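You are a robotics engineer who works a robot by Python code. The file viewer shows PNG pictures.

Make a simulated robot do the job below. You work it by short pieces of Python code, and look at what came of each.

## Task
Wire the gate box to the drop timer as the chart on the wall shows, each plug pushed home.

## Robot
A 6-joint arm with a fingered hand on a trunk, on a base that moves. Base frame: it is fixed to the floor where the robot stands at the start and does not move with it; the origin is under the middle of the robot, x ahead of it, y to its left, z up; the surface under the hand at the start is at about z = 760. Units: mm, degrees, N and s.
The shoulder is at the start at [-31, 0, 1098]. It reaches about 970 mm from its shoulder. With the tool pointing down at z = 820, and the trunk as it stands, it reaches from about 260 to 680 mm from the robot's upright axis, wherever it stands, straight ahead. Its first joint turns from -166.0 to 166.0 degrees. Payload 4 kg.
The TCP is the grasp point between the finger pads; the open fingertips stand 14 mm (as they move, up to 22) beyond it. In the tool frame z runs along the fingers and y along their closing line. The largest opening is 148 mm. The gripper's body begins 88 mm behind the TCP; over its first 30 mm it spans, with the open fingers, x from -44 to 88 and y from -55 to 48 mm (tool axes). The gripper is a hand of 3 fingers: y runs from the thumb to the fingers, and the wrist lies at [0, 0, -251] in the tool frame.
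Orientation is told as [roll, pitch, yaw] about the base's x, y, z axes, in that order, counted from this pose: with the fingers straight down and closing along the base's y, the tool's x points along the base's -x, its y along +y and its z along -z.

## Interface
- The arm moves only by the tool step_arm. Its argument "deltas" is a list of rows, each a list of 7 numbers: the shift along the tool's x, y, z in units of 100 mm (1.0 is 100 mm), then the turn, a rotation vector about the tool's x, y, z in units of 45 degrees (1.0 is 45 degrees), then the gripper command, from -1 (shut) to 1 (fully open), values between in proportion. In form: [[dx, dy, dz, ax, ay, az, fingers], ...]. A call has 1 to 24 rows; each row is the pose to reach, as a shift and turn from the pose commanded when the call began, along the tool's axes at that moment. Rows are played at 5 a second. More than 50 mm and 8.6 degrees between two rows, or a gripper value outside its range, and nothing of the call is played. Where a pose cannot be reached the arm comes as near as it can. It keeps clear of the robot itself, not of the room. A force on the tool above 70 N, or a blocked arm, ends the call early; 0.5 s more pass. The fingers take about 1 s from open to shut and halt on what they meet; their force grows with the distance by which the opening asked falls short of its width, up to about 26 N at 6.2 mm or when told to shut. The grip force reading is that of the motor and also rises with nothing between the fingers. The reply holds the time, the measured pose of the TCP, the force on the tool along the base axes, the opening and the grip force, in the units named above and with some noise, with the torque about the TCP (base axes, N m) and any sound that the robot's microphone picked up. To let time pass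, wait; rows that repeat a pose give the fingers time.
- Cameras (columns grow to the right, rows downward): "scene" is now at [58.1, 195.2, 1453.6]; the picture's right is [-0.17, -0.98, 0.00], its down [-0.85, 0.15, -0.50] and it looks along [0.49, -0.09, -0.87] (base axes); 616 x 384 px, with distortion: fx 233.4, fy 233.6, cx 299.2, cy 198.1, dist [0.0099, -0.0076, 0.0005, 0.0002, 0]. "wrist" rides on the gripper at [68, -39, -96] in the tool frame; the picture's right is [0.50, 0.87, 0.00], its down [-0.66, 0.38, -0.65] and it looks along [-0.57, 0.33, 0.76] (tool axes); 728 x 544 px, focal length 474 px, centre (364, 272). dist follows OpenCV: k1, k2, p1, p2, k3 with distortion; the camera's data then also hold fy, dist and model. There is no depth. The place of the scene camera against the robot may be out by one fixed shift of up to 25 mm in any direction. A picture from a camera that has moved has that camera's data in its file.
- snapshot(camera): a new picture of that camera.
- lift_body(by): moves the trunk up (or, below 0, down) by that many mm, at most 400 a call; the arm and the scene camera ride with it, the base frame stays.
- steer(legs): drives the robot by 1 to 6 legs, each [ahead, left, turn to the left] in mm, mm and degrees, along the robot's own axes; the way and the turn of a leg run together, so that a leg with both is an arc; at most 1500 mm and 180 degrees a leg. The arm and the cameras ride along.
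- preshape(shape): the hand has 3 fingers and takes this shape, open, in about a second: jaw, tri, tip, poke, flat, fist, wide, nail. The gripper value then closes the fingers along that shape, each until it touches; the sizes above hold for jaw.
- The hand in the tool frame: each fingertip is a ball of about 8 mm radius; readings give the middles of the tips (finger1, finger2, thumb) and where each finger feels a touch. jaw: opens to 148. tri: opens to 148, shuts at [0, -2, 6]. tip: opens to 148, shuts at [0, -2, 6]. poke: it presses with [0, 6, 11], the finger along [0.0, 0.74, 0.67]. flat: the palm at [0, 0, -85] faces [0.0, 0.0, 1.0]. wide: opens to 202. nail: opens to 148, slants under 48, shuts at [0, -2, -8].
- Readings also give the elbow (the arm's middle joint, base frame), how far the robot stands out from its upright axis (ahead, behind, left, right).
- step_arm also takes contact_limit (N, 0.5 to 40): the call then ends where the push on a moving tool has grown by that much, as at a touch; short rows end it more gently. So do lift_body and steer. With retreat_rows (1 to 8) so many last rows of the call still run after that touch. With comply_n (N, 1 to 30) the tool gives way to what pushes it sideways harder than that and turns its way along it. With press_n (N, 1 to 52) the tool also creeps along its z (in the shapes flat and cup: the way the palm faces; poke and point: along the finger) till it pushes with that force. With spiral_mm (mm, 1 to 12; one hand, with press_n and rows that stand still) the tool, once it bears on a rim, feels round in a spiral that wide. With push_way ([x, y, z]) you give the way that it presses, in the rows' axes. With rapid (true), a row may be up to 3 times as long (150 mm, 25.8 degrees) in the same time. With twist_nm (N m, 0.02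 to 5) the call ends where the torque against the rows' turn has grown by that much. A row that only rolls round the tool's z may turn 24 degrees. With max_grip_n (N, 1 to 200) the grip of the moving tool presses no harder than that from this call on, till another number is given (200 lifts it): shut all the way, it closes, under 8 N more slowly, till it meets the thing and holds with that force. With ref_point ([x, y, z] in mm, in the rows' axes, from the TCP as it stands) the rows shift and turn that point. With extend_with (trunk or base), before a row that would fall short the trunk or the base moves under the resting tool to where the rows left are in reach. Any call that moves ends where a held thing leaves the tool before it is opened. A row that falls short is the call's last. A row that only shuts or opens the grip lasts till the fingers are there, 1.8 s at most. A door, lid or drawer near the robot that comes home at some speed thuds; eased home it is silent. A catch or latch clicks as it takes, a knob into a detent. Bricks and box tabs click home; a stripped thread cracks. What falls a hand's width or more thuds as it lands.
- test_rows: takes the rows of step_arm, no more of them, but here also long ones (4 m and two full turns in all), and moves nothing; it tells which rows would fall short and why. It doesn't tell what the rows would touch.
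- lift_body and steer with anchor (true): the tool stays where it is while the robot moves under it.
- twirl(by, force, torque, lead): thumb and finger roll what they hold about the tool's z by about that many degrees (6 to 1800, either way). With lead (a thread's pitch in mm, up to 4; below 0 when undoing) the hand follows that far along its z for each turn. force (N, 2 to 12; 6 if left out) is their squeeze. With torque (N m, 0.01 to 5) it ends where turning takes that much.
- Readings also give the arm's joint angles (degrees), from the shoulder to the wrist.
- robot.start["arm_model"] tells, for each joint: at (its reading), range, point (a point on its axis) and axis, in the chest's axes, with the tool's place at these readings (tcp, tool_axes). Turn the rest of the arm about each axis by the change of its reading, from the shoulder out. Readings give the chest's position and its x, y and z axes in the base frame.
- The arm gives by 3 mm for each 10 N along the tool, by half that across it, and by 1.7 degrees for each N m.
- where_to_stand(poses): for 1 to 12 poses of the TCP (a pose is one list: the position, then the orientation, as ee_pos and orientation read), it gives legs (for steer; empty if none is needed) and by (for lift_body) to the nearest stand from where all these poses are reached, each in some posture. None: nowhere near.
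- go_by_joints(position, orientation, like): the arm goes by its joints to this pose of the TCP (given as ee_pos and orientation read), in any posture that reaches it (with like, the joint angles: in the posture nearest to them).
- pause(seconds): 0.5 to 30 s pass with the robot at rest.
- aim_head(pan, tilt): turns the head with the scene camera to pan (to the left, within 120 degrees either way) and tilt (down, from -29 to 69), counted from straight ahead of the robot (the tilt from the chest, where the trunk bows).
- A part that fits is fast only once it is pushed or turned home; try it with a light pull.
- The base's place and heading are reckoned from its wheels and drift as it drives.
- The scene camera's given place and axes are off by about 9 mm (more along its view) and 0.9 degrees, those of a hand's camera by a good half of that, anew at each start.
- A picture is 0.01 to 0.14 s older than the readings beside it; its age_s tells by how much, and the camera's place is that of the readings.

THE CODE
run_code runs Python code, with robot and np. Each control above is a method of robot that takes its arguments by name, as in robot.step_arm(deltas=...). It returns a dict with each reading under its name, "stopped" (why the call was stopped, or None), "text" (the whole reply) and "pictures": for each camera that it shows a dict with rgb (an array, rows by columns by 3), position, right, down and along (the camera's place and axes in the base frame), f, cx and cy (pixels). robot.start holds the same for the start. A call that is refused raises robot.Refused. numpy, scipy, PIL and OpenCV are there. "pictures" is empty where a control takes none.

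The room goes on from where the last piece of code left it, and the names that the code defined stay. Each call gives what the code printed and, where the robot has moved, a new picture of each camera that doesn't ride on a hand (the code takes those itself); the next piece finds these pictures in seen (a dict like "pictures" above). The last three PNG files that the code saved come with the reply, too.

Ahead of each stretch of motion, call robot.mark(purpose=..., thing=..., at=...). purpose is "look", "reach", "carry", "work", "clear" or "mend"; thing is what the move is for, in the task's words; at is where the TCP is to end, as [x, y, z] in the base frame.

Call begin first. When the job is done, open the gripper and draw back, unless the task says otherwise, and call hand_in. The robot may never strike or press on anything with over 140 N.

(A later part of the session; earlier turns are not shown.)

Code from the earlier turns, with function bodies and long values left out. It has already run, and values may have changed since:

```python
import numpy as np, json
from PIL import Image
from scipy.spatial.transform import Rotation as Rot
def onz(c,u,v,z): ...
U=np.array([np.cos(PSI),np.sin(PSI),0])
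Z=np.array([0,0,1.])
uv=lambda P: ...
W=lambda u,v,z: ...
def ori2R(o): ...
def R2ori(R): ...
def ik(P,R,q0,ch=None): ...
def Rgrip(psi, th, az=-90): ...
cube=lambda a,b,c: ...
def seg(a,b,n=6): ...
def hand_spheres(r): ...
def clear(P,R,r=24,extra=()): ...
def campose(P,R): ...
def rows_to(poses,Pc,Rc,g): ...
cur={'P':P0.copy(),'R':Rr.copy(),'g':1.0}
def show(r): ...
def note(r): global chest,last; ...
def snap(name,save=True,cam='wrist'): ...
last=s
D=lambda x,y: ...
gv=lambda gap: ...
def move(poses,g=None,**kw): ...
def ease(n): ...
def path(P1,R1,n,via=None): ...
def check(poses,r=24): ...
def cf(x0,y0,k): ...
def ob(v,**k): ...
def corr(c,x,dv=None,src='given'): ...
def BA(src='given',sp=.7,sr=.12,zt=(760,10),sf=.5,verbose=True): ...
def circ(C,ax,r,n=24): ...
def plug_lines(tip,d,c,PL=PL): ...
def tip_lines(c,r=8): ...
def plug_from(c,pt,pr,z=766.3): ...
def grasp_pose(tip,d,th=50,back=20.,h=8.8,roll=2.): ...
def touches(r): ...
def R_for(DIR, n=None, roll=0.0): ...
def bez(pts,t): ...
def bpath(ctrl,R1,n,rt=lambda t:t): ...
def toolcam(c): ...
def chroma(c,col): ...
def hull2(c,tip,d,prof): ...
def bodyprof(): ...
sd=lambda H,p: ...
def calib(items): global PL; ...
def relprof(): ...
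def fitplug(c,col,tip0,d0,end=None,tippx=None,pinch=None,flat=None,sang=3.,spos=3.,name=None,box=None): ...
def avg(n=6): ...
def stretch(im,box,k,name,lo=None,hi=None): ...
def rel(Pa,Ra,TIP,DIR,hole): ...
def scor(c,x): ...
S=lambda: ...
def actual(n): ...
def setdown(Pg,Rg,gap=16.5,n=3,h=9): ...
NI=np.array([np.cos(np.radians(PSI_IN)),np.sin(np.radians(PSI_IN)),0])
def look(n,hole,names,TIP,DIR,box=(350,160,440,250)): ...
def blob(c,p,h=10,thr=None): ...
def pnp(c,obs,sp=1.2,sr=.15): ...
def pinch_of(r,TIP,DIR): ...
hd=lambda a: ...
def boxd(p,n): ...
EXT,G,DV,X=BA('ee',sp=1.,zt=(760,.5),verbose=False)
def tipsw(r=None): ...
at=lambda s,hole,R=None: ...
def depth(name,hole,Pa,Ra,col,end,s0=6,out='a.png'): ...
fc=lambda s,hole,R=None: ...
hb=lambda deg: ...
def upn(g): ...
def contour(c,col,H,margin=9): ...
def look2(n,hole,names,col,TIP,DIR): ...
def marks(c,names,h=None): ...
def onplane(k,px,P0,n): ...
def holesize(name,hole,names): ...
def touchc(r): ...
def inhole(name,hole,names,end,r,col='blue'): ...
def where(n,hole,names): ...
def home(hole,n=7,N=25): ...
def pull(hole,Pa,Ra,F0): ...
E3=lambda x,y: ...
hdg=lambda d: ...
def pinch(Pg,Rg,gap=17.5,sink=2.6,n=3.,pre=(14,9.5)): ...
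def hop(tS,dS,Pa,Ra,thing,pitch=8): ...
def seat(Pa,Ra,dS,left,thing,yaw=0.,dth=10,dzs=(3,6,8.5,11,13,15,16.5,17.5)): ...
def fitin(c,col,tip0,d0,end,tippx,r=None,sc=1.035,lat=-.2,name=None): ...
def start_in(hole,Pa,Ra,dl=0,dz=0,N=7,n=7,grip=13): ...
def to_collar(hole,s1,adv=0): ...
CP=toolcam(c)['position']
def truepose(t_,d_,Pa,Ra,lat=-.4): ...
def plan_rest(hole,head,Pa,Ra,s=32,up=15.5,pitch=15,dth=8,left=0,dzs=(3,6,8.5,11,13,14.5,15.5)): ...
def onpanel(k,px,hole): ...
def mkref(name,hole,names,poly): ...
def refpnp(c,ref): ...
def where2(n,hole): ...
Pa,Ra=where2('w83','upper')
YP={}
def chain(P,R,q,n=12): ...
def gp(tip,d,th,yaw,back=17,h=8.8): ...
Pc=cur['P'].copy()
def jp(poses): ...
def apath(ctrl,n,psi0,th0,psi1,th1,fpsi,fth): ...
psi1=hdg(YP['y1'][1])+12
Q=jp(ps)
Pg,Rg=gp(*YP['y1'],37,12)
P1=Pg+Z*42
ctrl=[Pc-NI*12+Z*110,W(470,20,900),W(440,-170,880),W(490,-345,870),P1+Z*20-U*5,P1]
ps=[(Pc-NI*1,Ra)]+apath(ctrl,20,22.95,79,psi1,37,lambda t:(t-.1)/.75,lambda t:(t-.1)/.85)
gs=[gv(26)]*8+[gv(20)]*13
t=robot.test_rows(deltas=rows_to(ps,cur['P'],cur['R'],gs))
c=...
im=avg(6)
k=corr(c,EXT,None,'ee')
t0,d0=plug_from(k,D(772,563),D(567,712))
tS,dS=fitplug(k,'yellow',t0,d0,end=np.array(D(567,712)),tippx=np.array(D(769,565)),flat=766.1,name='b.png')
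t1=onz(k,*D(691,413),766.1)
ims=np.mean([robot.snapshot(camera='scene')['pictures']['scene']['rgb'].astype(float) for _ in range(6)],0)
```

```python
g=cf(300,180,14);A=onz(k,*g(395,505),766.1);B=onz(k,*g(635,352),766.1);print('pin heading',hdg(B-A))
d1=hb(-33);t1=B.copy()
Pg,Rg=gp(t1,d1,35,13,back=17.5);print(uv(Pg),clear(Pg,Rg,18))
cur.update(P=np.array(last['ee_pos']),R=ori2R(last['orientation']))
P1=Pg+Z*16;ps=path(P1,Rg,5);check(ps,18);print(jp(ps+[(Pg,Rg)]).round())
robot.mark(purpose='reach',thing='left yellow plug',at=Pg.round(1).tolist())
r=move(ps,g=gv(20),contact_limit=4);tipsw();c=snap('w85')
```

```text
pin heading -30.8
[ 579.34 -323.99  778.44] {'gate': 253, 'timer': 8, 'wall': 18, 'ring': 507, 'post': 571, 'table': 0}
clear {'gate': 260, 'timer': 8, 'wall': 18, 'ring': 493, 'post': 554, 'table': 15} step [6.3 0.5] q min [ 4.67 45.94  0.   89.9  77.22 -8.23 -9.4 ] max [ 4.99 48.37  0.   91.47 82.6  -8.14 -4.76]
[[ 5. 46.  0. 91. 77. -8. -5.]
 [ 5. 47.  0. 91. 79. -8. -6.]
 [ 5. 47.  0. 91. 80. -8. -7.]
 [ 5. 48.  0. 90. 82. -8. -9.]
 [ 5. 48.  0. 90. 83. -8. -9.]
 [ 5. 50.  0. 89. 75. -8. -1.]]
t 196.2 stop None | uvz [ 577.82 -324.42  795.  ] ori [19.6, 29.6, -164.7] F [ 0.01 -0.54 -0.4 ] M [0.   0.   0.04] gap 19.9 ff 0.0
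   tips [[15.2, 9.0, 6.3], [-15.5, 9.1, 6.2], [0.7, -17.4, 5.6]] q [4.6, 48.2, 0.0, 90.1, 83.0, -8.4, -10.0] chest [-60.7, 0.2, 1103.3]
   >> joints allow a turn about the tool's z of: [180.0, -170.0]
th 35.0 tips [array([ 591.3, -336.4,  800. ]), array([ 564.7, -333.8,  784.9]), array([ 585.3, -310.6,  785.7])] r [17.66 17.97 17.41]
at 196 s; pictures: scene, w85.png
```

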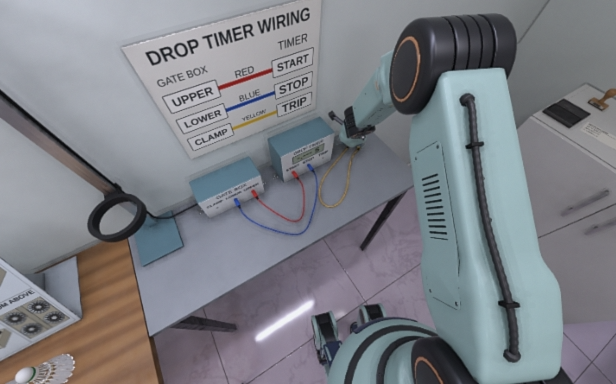

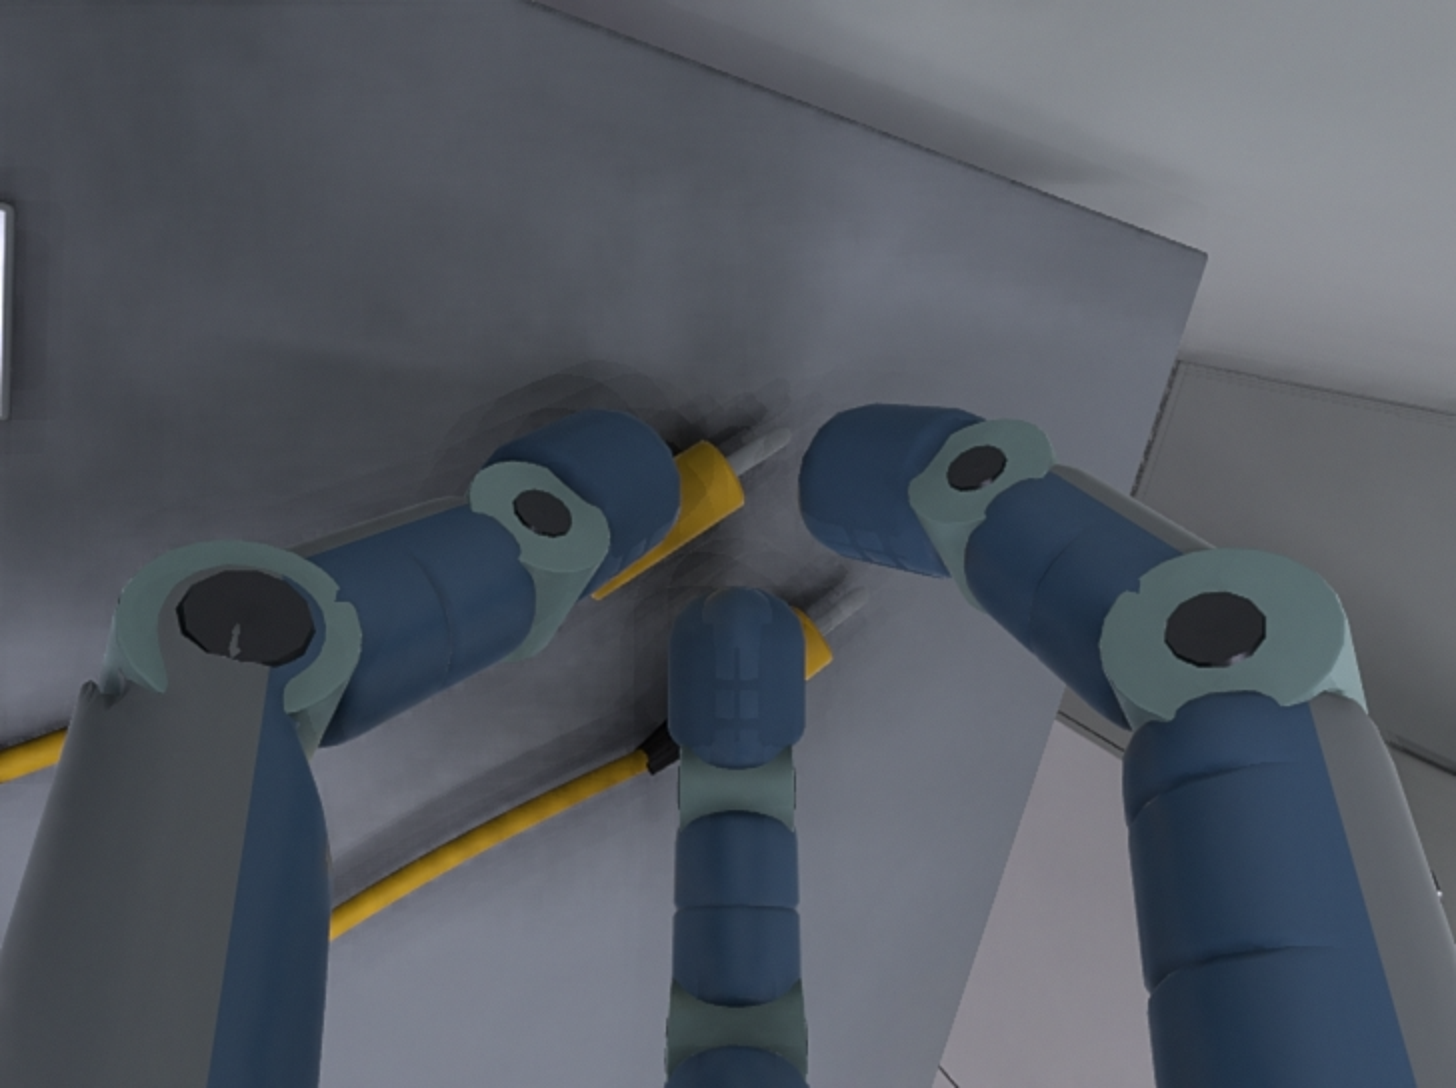

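```python
im=avg(6);c['rgb']=np.clip(im,0,255).astype(np.uint8);k=corr(c,EXT,None,'ee')
t0=onz(k,*D(791,434),766.1)
t_,d_=fitplug(k,'yellow',t0,hb(-32),tippx=np.array(D(789,435)),flat=766.1,name='a.png')
print('y1',uv(t_),hdg(d_))
t0,d0=plug_from(k,D(868,594),D(646,762))
tS2,dS2=fitplug(k,'yellow',t0,d0,end=np.array(D(646,762)),tippx=np.array(D(866,596)),flat=766.1,name='b.png');print('y2',uv(tS2),hdg(dS2))
for th,yaw in((35,12),(36,12),(34,10),(33,8)):
    Pg,Rg=gp(t_,d_,th,yaw,back=17.5);f2=Pg+Rg@np.array([-15.5,8,6]);print(th,yaw,uv(Pg),clear(Pg,Rg,18),'f2 to y2 axis',np.cross(dS2,f2-tS2)[2].round(1))
print('bracket',uv(onz(k,*D(12,205),762)),uv(onz(k,*D(8,415),762)))
```

```text
fit n 191 rms 0.54 mean 0.29 dx [ 0.29  0.39  0.   -0.65 -0.15]
y1 [ 594.35 -346.04  766.1 ] -31.3
plug [ 566.52 -371.4   766.3 ] heading -30.3 len 49.8
fit n 61 rms 0.46 mean -0.24 dx [-0.13  0.35 -0.2  -0.14 -0.03]
y2 [ 566.95 -371.43  766.1 ] -30.1
35 12 [ 577.42 -324.57  778.44] {'gate': 256, 'timer': 10, 'wall': 21, 'ring': 509, 'post': 574, 'table': 0} f2 to y2 axis 22.3
36 12 [ 577.29 -324.46  778.5 ] {'gate': 253, 'timer': 9, 'wall': 23, 'ring': 507, 'post': 572, 'table': 0} f2 to y2 axis 22.3
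34 10 [ 577.44 -324.75  778.38] {'gate': 254, 'timer': 8, 'wall': 17, 'ring': 508, 'post': 572, 'table': 0} f2 to y2 axis 22.3
33 8 [ 577.45 -324.93  778.32] {'gate': 253, 'timer': 7, 'wall': 14, 'ring': 507, 'post': 570, 'table': 0} f2 to y2 axis 22.2
bracket [ 605.89 -245.14  762.  ] [ 583.48 -245.19  762.  ]
at 196 s; pictures: a.png, b.png
```

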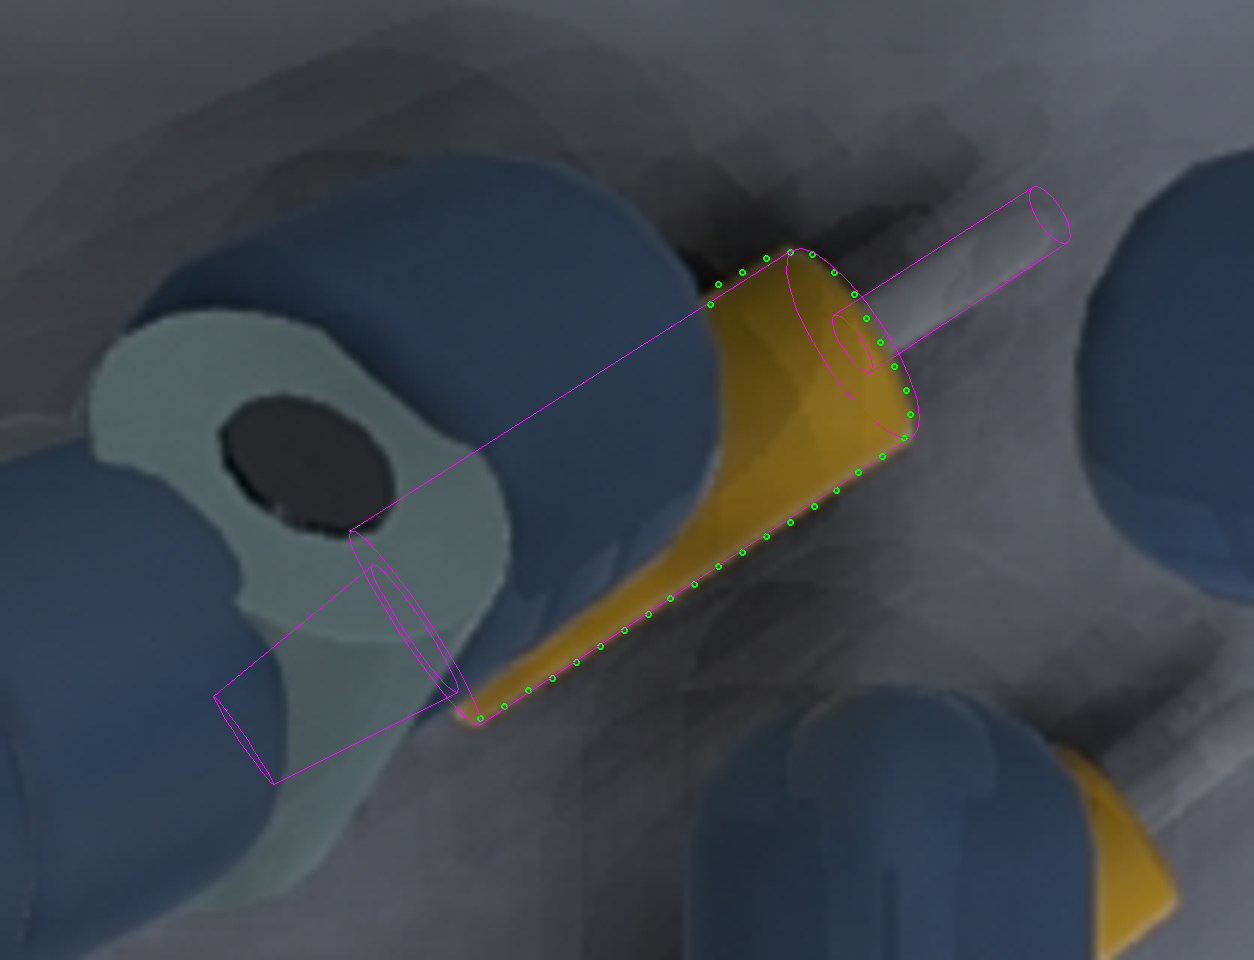

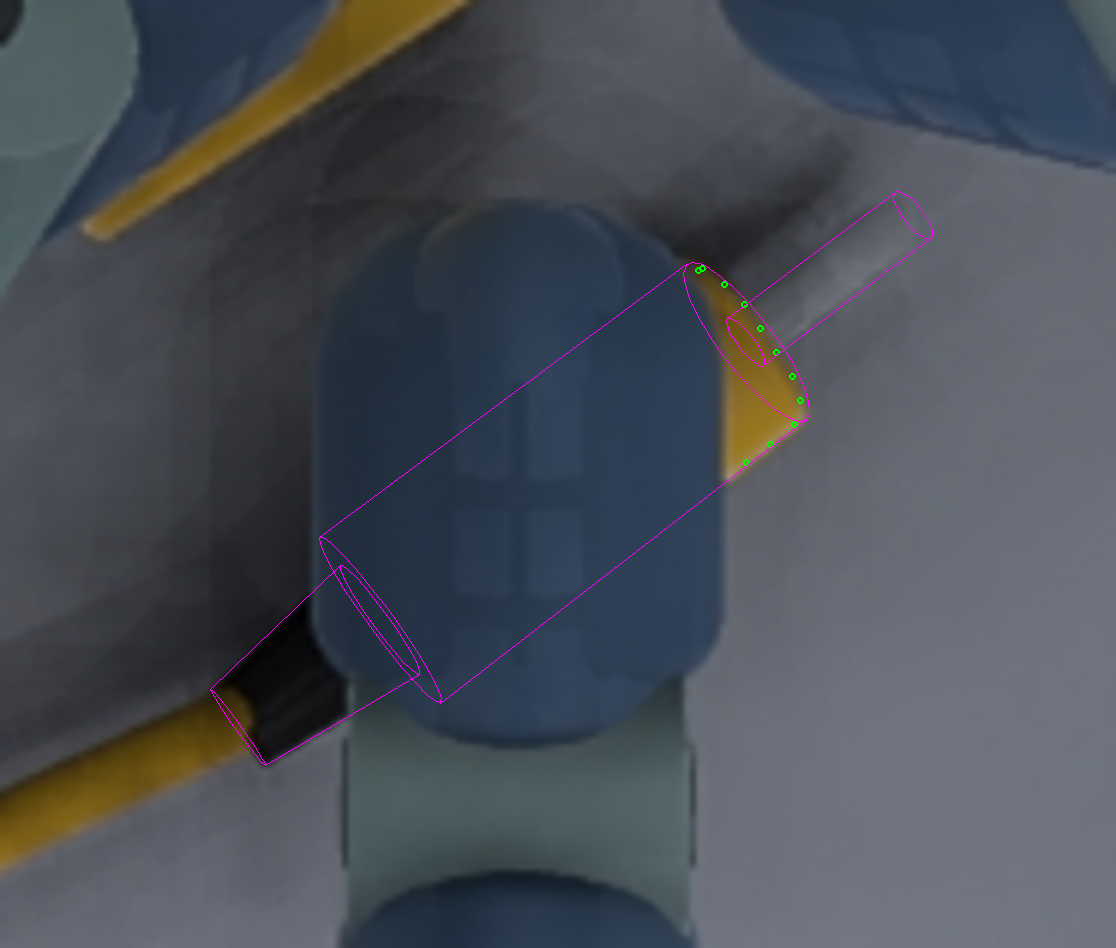

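```python
def pinch2(Pg,Rg,gap=18,sink=2.6,n=2.4,pre=(13,9),shut=13):
    r=move([(Pg+Z*dz,Rg) for dz in tuple(pre)+(5.5,2.5,.5,-1,-2.5,-4)],g=gv(gap),contact_limit=2.5);cur['R']=Rg;tipsw()
    P=cur['P'].copy()
    if (P-Pg)[2]>4: print('stopped high');return r
    r=move([(P-Z*sink*.7,Rg),(P-Z*sink,Rg),(P-Z*sink,Rg)],g=gv(shut),max_grip_n=n);tipsw();return r
cur.update(P=c['ee'][0],R=c['ee'][1])
Pg,Rg=gp(t_,d_,35,11.5,back=17.5)
robot.mark(purpose='reach',thing='left yellow plug',at=Pg.round(1).tolist())
r=pinch2(Pg,Rg)
c=snap('w86');Pa,Ra=c['ee']
```

```text
t 198.1 stop stopped in row 7: the force on the tool changed by as much as was asked; the commanded pose now lies on the row's line, as far along as the tool got | uvz [ 578.78 -324.15  780.1 ] ori [18.9, 29.8, -164.9] F [ 0.95 -0.04  0.2 ] M [0.   0.01 0.01] gap 17.7 ff 0.1
   tips [[15.0, 8.1, 6.1], [-15.5, 9.1, 6.2], [-0.6, -16.6, 5.8]] q [4.8, 50.0, 0.0, 89.4, 74.5, -8.1, -1.2] chest [-60.9, 0.2, 1103.2]
   >> touch: [-, -, [-4.6, -17.5, 15.0]]
   >> joints allow a turn about the tool's z of: [180.0, -180.0]
   >> stopped in row 7: the force on the tool changed by as much as was asked; the commanded pose now lies on the row's line, as far along as the tool got
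th 34.8 tips [array([ 592.3, -335.2,  784.8]), array([ 565.8, -333.5,  769.9]), array([ 585.1, -310.9,  770.4])] r [17.05 17.97 16.61]
  touch th [ 0.8 -2.2 -9.8]
t 199.1 stop None | uvz [ 580.13 -325.09  777.8 ] ori [18.9, 29.9, -164.9] F [1.39 0.54 4.9 ] M [ 0.05 -0.04 -0.03] gap 15.2 ff 2.8
   tips [[10.5, 5.9, 3.8], [-12.2, 7.9, 5.4], [0.3, -13.7, 4.8]] q [4.8, 50.3, 0.0, 89.2, 73.5, -8.0, -0.3] chest [-61.1, 0.4, 1103.3]
   >> touch: [-, [-9.7, 1.9, 8.0], [-5.2, -13.1, 11.5]]
   >> joints allow a turn about the tool's z of: [170.0, -180.0]
th 34.9 tips [array([ 589.3, -332.9,  781.6]), array([ 569.9, -333.3,  769.5]), array([ 586. , -314.2,  770.2])] r [12.04 14.53 13.7 ]
  touch f2 [ 4.8  4.4 -2.6]
  touch th [-2.  -2.5 -8.1]
at 199 s; pictures: scene, w86.png
```

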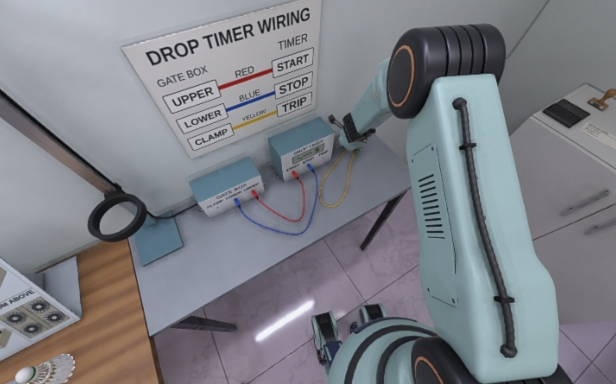

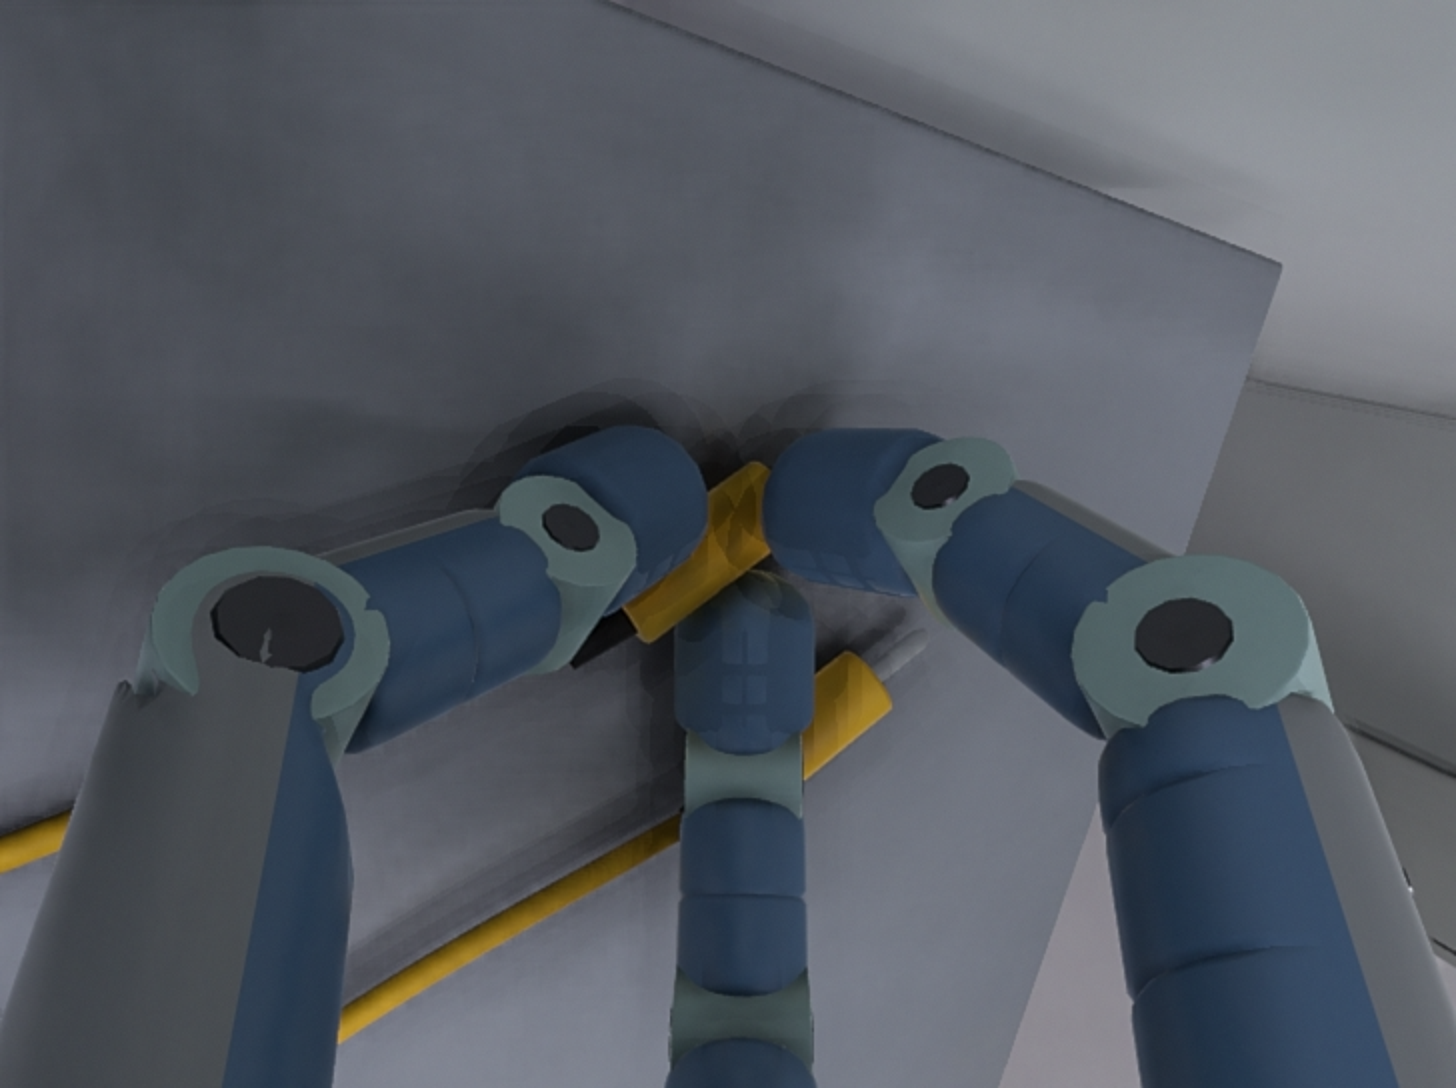

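```python
im=avg(6);c['rgb']=np.clip(im,0,255).astype(np.uint8);k=corr(c,EXT,None,'ee')
t_,d_=fitplug(k,'yellow',t_,d_,flat=766.1,name='a.png');print('y1',uv(t_),hdg(d_))
tS,dS=fitplug(k,'yellow',tS2,dS2,tippx=np.array(D(923,637)),flat=766.1,name='b.png');print('y2',uv(tS),hdg(dS))
TIP,DIR,Qt,p_=truepose(t_,d_,Pa,Ra);print('Q world',uv(Pa+Ra@Qt))
cur.update(P=Pa-Z*.6,R=Ra);Pc=cur['P'].copy()
def plan_lying(tS,dS,pitch=14,dth=14,yaw=0,up=19.5,off=np.zeros(3),dzs=(3,6,8.5,11,13,15,16.5,17.5)):
    dh=Rot.from_euler('z',yaw,degrees=True).apply(dS)
    n=dh*np.cos(np.radians(pitch))+Z*np.sin(np.radians(pitch));R1=R_for(DIR,n)
    QF=tS-dS*27+off;QF[2]=766+up;lf=np.cross(Z,dh);ps2=[]
    for i,dz in enumerate(dzs):
        R=Rot.from_rotvec(-lf*np.radians(dth*min(1,max(i-1,0)/4))).as_matrix()@R1;ps2.append((QF-Z*dz-R@Qt,R))
    return QF-R1@Qt,R1,ps2
P1,R1,ps2=plan_lying(tS,dS)
ps=bpath([Pc+Z*20,Pc+Z*22+(P1-Pc)*np.array([.3,.3,0]),P1],R1,8,rt=lambda t:(t-.2)/.8)
check(ps+ps2,14);Q=jp(ps+ps2)
for (P,R),q in zip(ps+ps2,Q): print('Q',uv(P+R@Qt).round(1),'th',np.degrees(np.arccos(-R[2,2])).round(),'psi',hdg(R[:,2]),clear(P,R,14)['timer'],clear(P,R,14)['table'],q.round())
```

```text
fit n 150 rms 0.99 mean 0.6 dx [ 2.74  0.77  0.   -4.7  -1.04]
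y1 [ 599.26 -344.56  766.1 ] -26.5
fit n 144 rms 0.49 mean 0.41 dx [ 1.71  0.82  0.01 -1.42 -0.31]
y2 [ 569.47 -370.75  766.1 ] -28.7
scale 1.029 TIP [10.7  11.31 28.42] Q [-9.54 -4.55 10.68] lat -0.37 p 31.2
Q world [ 577.73 -323.99  763.  ]
clear {'gate': 257, 'timer': 10, 'wall': 18, 'ring': 491, 'post': 556, 'table': 2} step [8.2 3.5] q min [  4.92  47.72   0.    89.     4.42 -53.3   -4.88] max [  9.63  55.85   0.   105.    77.95  -7.7   69.69]
Q [ 577.5 -324.2  767.2] th 35.0 psi -19.4 10 4 [ 5. 50.  0. 89. 77. -8. -4.]
Q [ 576.6 -324.9  772.5] th 35.0 psi -19.3 11 9 [ 5. 49.  0. 89. 78. -8. -5.]
Q [ 575.2 -327.   777.3] th 38.0 psi -17.9 13 14 [ 5. 49.  0. 92. 48. -9. 26.]
Q [ 572.2 -330.4  780.9] th 41.0 psi -16.6 15 17 [  6.  48.   0.  95.  28. -13.  46.]
Q [ 567.7 -335.   783.1] th 44.0 psi -15.5 18 19 [  7.  48.   0.  97.  17. -18.  57.]
Q [ 562.3 -340.4  784.4] th 46.0 psi -14.6 22 20 [  8.  48.   0. 100.  11. -23.  64.]
Q [ 556.7 -345.7  785.1] th 49.0 psi -14.0 26 20 [  9.  48.   0. 102.   7. -27.  67.]
Q [ 552.  -350.2  785.5] th 50.0 psi -13.6 29 20 [ 10.  48.   0. 103.   4. -30.  70.]
Q [ 552.  -350.2  782.5] th 50.0 psi -13.6 29 17 [ 10.  49.   0. 103.   4. -30.  70.]
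Q [ 552.  -350.2  779.5] th 50.0 psi -13.6 28 14 [ 10.  49.   0. 102.   4. -30.  70.]
Q [ 552.  -350.2  777. ] th 54.0 psi -14.3 23 12 [  9.  50.   0. 103.   6. -36.  68.]
Q [ 552.  -350.2  774.5] th 57.0 psi -14.9 20 9 [  9.  52.   0. 104.   7. -42.  67.]
Q [ 552.  -350.2  772.5] th 61.0 psi -15.4 17 7 [  8.  54.   0. 105.   8. -48.  66.]
Q [ 552.  -350.2  770.5] th 64.0 psi -15.8 15 5 [  8.  55.   0. 105.   8. -53.  65.]
Q [ 552.  -350.2  769. ] th 64.0 psi -15.8 15 3 [  8.  56.   0. 105.   8. -53.  65.]
Q [ 552.  -350.2  768. ] th 64.0 psi -15.8 15 2 [  8.  56.   0. 105.   8. -53.  65.]
at 199 s; pictures: a.png, b.png
```

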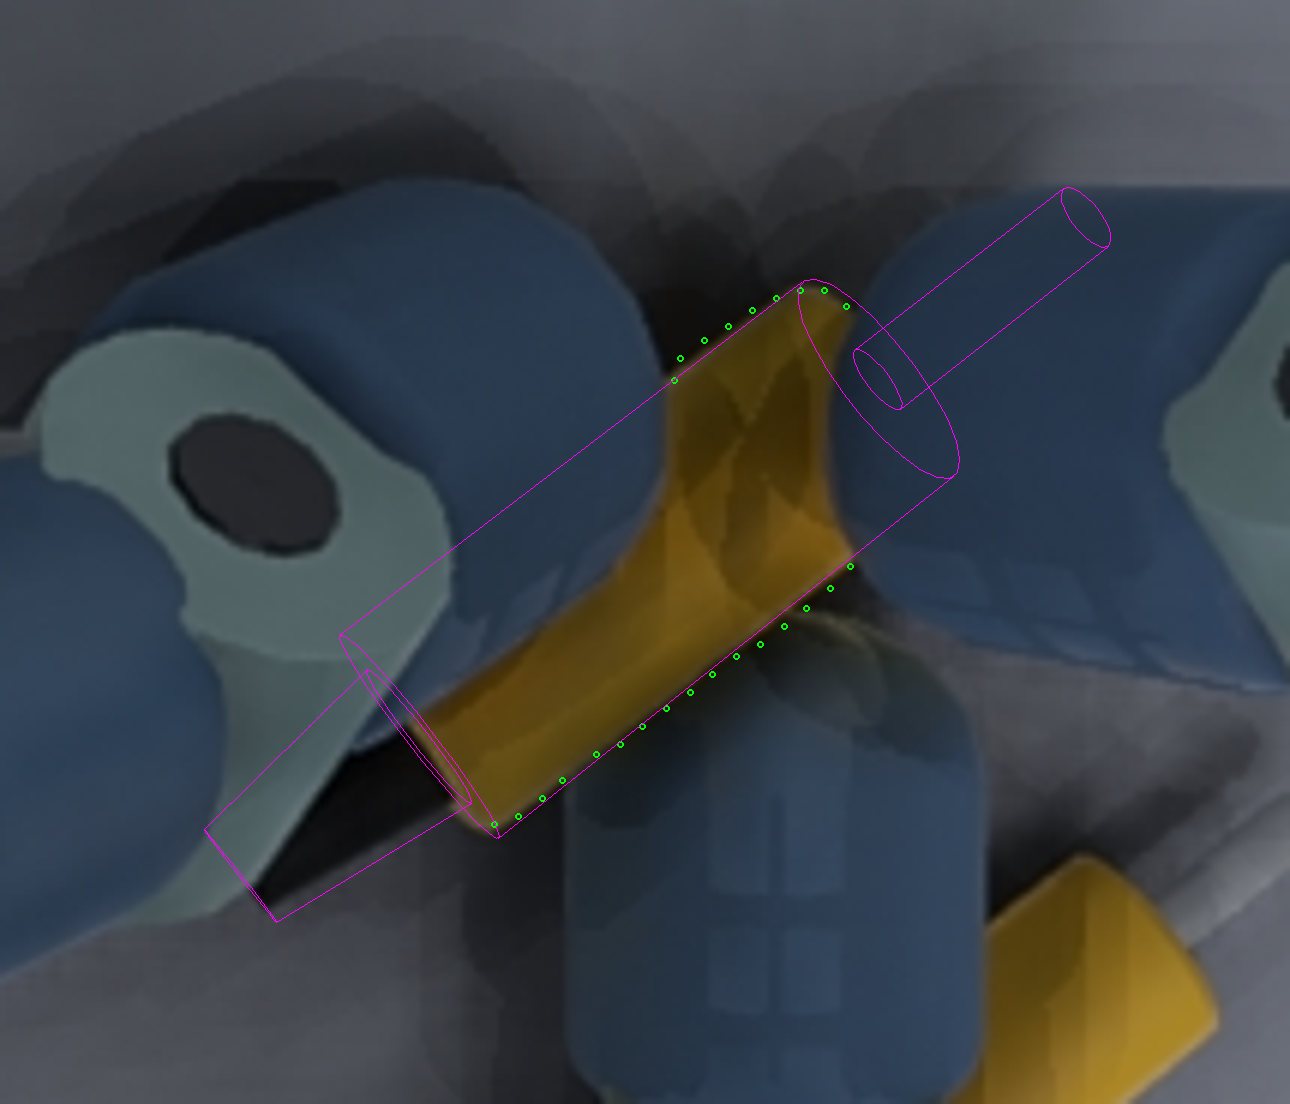

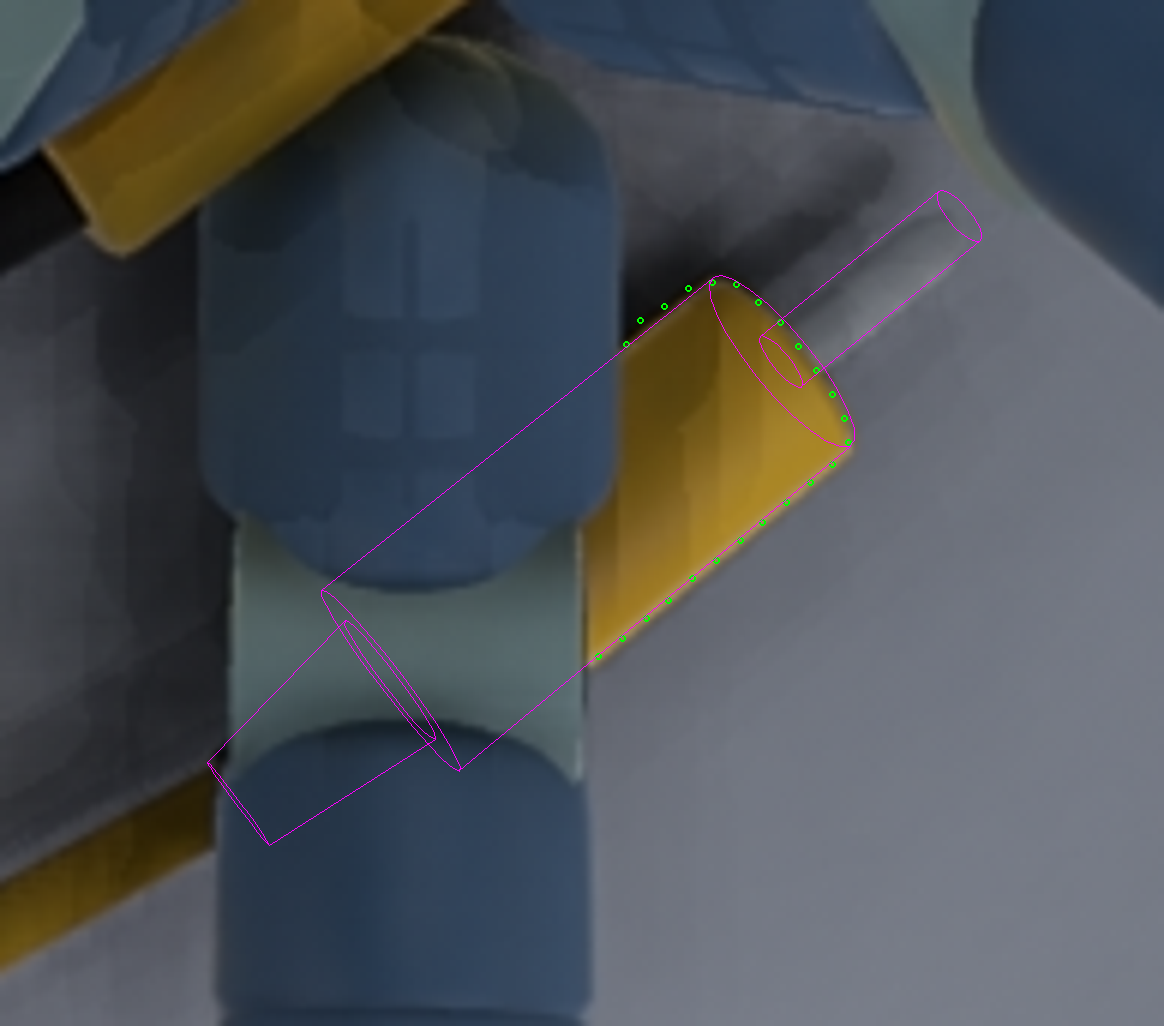

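```python
camp=Pa+Ra@CP;tSt=camp+1.029*(tS-camp);print('y2 true',uv(tSt))
psi=hdg(dS)+7;QF=tSt-dS*27+Z*20.5;R1=Rgrip(psi,49,30);P1=QF-R1@Qt
dzs=(3,6,8.5,11,13,15,16.5,17.7);ps2=[]
for i,dz in enumerate(dzs):
    R=Rgrip(psi,49+15*min(1,max(i-1,0)/4),30);ps2.append((QF-Z*dz-R@Qt,R))
ps=bpath([Pc+Z*21,Pc+Z*23+(P1-Pc)*np.array([.3,.3,0]),P1],R1,8,rt=lambda t:(t-.15)/.85)
check(ps+ps2,14);print('plug dir at rest',uv(R1@DIR),uv(dS))
robot.mark(purpose='carry',thing='left yellow plug, onto its partner as a rest',at=P1.round(1).tolist())
r=move(ps)
if r['stopped'] is None and r['touch'][1] is not None:
    robot.mark(purpose='work',thing='seat the yellow plug deeper in the fingers',at=ps2[-1][0].round(1).tolist())
    r=move(ps2,g=gv(10),contact_limit=9)
tipsw()
c=snap('w87');Pa,Ra=c['ee']
```

```text
y2 true [ 568.17 -374.    762.96]
clear {'gate': 237, 'timer': 5, 'wall': 18, 'ring': 474, 'post': 555, 'table': 1} step [8.4 3.8] q min [  4.87  47.95   0.    89.01  17.86 -52.93  -3.74] max [  6.9   56.38   0.   103.73  76.9   -7.83  57.07]
plug dir at rest [ 0.63 -0.74  0.24] [ 0.65 -0.76 -0.  ]
t 200.2 stop stopped in row 4: the held thing left the tool; the commanded pose is now the measured one | uvz [ 578.72 -326.26  788.  ] ori [19.2, 31.0, -164.8] F [ 0.84 -0.32 -0.3 ] M [ 0.   -0.02 -0.02] gap 12.9 ff 0.1
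   tips [[12.9, 7.0, 5.6], [-12.3, 7.0, 6.1], [0.2, -15.5, 5.1]] q [5.0, 48.9, 0.0, 90.7, 65.6, -8.3, 7.7] chest [-60.6, 0.1, 1103.3]
   >> joints allow a turn about the tool's z of: [170.0, -180.0]
   >> stopped in row 4: the held thing left the tool; the commanded pose is now the measured one
th 36.0 tips [array([ 590.4, -335.9,  792.1]), array([ 569.1, -334. ,  778.7]), array([ 585.3, -313.9,  779.6])] r [14.68 14.15 15.5 ]
at 200 s; pictures: scene, w87.png
```

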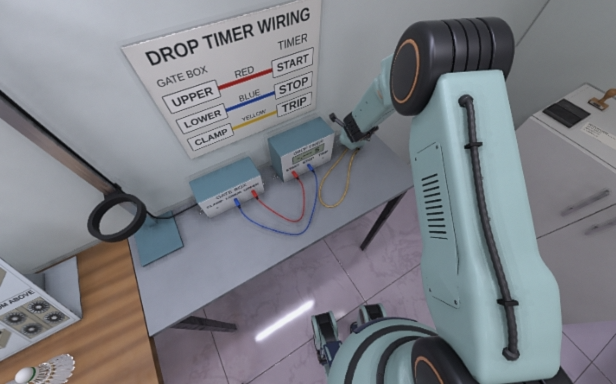

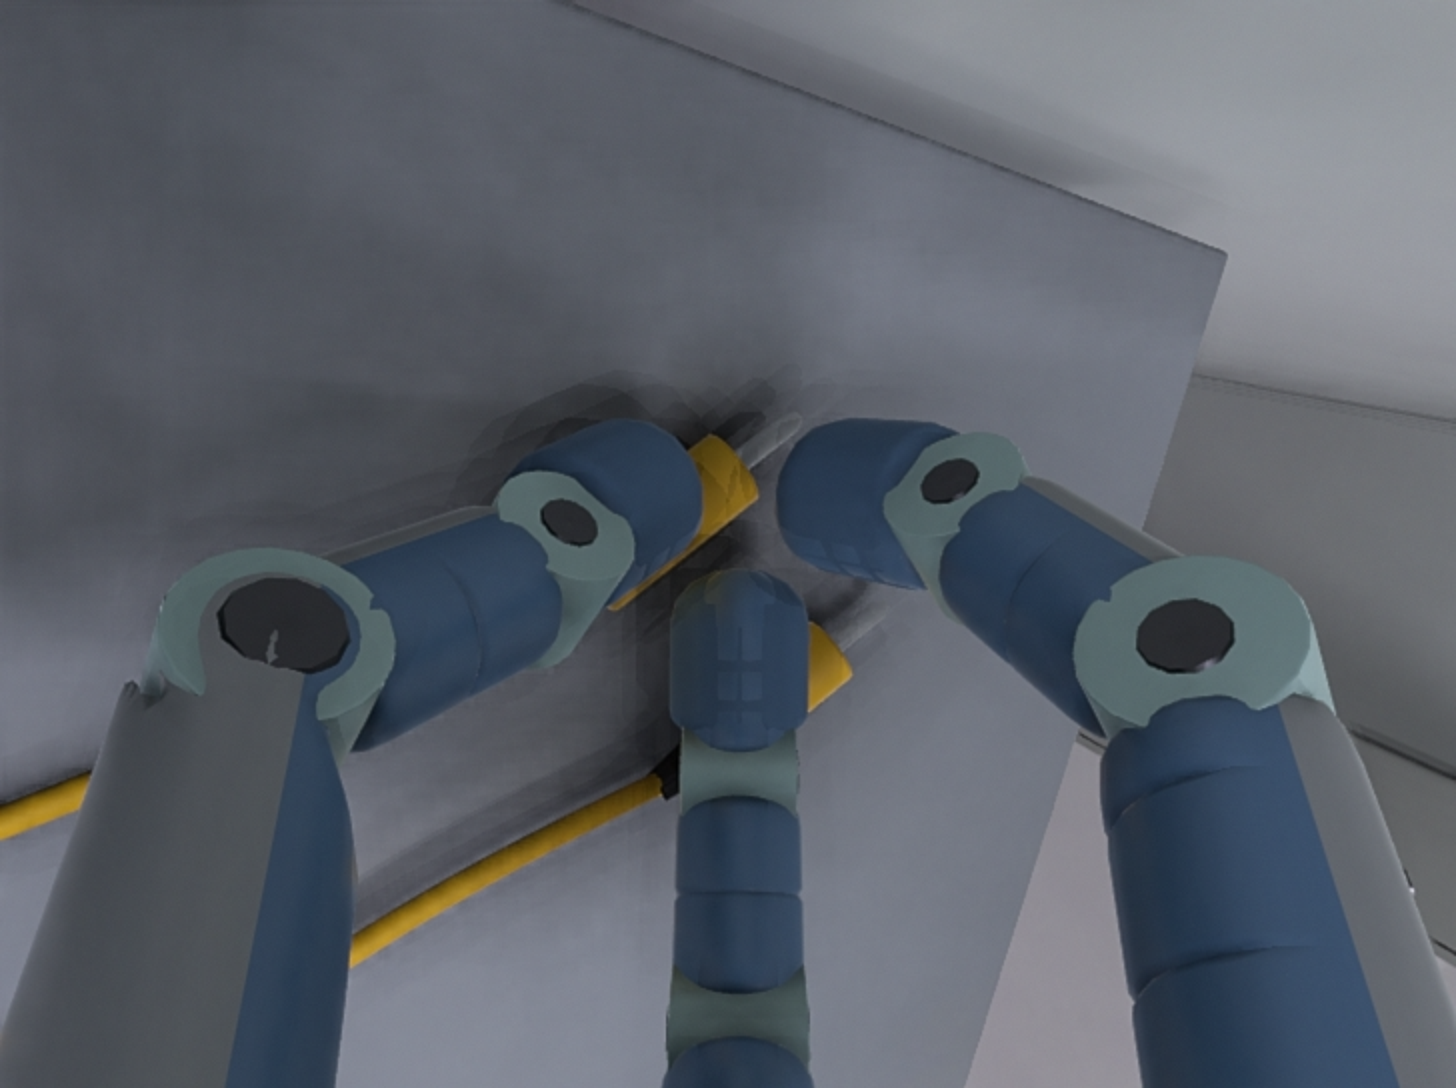

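```python
im=avg(6);c['rgb']=np.clip(im,0,255).astype(np.uint8);k=corr(c,EXT,None,'ee')
t0=onz(k,*D(801,417),766.1)
t_,d_=fitplug(k,'yellow',t0,hb(-28),tippx=np.array(D(799,419)),flat=766.1,name='a.png');print('y1',uv(t_),hdg(d_))
for th,yaw in((35,8),(36,9),(37,9),(38,10)):
    Pg,Rg=gp(t_,d_,th,yaw,back=17.5);print(th,yaw,uv(Pg),clear(Pg,Rg,18))
```

```text
fit n 195 rms 0.8 mean 0.3 dx [-0.21 -0.7   0.   -1.88 -0.42]
y1 [ 599.29 -344.48  766.1 ] -26.1
35 8 [ 580.26 -324.8   778.44] {'gate': 258, 'timer': 10, 'wall': 20, 'ring': 512, 'post': 576, 'table': 0}
36 9 [ 580.18 -324.66  778.5 ] {'gate': 258, 'timer': 8, 'wall': 23, 'ring': 511, 'post': 577, 'table': 0}
37 9 [ 580.05 -324.56  778.55] {'gate': 255, 'timer': 7, 'wall': 24, 'ring': 509, 'post': 575, 'table': 0}
38 10 [ 579.96 -324.43  778.6 ] {'gate': 256, 'timer': 5, 'wall': 27, 'ring': 509, 'post': 576, 'table': 0}
at 200 s; pictures: a.png
```

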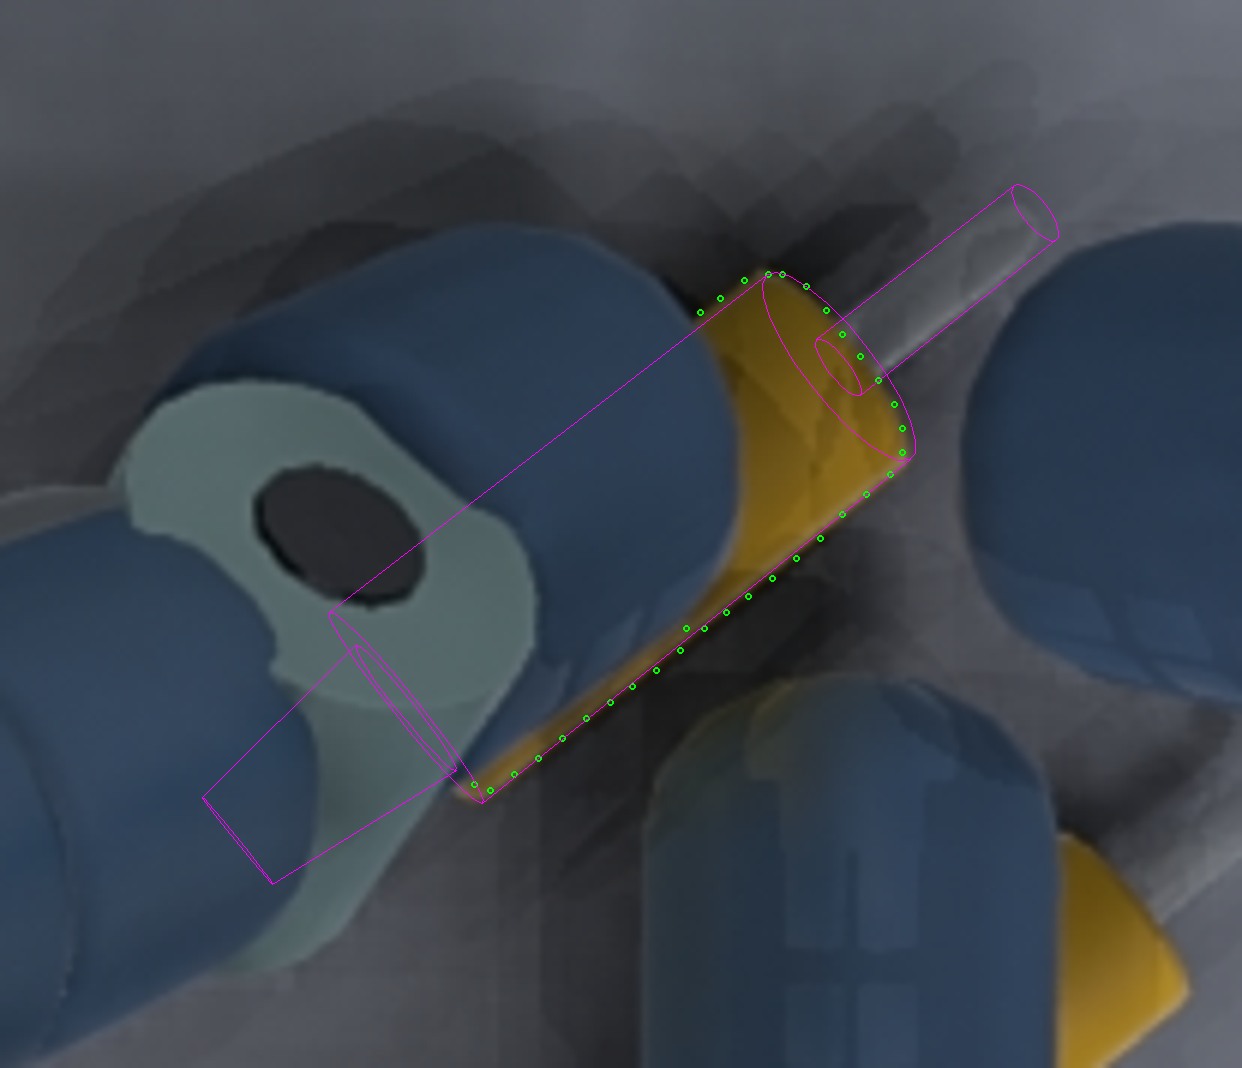

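```python
Pg,Rg=gp(t_,d_,36,7,back=17.5);Pg=Pg-np.cross(Z,d_)*1.0
print(clear(Pg,Rg,18))
robot.mark(purpose='mend',thing='left yellow plug, pinch again',at=Pg.round(1).tolist())
r=pinch2(Pg,Rg,gap=18.5,pre=(8.5,),shut=10,sink=2.8)
c=snap('w88');Pa,Ra=c['ee']
im=avg(6);c['rgb']=np.clip(im,0,255).astype(np.uint8);k=corr(c,EXT,None,'ee')
t_,d_=fitplug(k,'yellow',t_,d_,flat=766.1,name='a.png');print('y1',uv(t_),hdg(d_))
tS,dS=fitplug(k,'yellow',tS,dS,flat=766.1,name='b.png');print('y2',uv(tS),hdg(dS))
TIP,DIR,Qt,p_=truepose(t_,d_,Pa,Ra);print('Q world',uv(Pa+Ra@Qt))
```

```text
{'gate': 254, 'timer': 9, 'wall': 21, 'ring': 508, 'post': 573, 'table': 0}
t 201.9 stop stopped in row 6: the force on the tool changed by as much as was asked; the commanded pose now lies on the row's line, as far along as the tool got | uvz [ 577.84 -324.64  779.4 ] ori [20.3, 30.4, -163.3] F [-0.48 -0.14  0.5 ] M [-0.03 -0.04 -0.01] gap 18.9 ff 0.2
   tips [[14.2, 8.3, 5.7], [-14.8, 7.7, 5.4], [0.3, -17.8, 6.3]] q [4.8, 50.0, 0.0, 90.3, 62.8, -9.1, 9.4] chest [-60.9, 0.2, 1103.2]
   >> joints allow a turn about the tool's z of: [170.0, -180.0]
   >> stopped in row 6: the force on the tool changed by as much as was asked; the commanded pose now lies on the row's line, as far along as the tool got
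th 36.0 tips [array([ 590.6, -335.4,  784.5]), array([ 565.6, -332.8,  769.8]), array([ 585.3, -310.7,  769.1])] r [16.45 16.68 17.8 ]
t 202.9 stop None | uvz [ 578.26 -325.23  778.7 ] ori [20.2, 30.5, -163.3] F [0.13 1.45 2.8 ] M [ 0.02 -0.03  0.03] gap 12.8 ff 2.6
   tips [[10.1, 5.3, 5.2], [-11.3, 8.0, 5.4], [0.3, -12.7, 5.5]] q [4.8, 50.1, 0.0, 90.3, 61.8, -9.1, 10.4] chest [-61.1, 0.3, 1103.3]
   >> touch: [-, [-9.2, 2.0, 7.8], [-5.1, -11.7, 10.8]]
   >> joints allow a turn about the tool's z of: [160.0, -180.0]
th 36.0 tips [array([ 588. , -332.7,  781.2]), array([ 569. , -333.9,  771. ]), array([ 584.1, -315.6,  770.6])] r [11.41 13.85 12.7 ]
  touch f2 [ 4.4  4.5 -2.7]
  touch th [-2.5 -2.6 -6.7]
fit n 119 rms 0.89 mean 0.37 dx [-0.43 -1.61  0.   -4.02 -0.89]
y1 [ 599.96 -344.19  766.1 ] -22.0
fit n 142 rms 0.57 mean 0.34 dx [-0.56 -2.01 -0.   -1.67 -0.38]
y2 [ 568.96 -371.78  766.1 ] -26.9
scale 1.029 TIP [11.77  9.95 30.54] Q [-9.69 -4.38 11.8 ] lat -0.34 p 31.9
Q world [ 576.3  -325.05  762.94]
at 203 s; pictures: scene, w88.png, a.png, b.png
```

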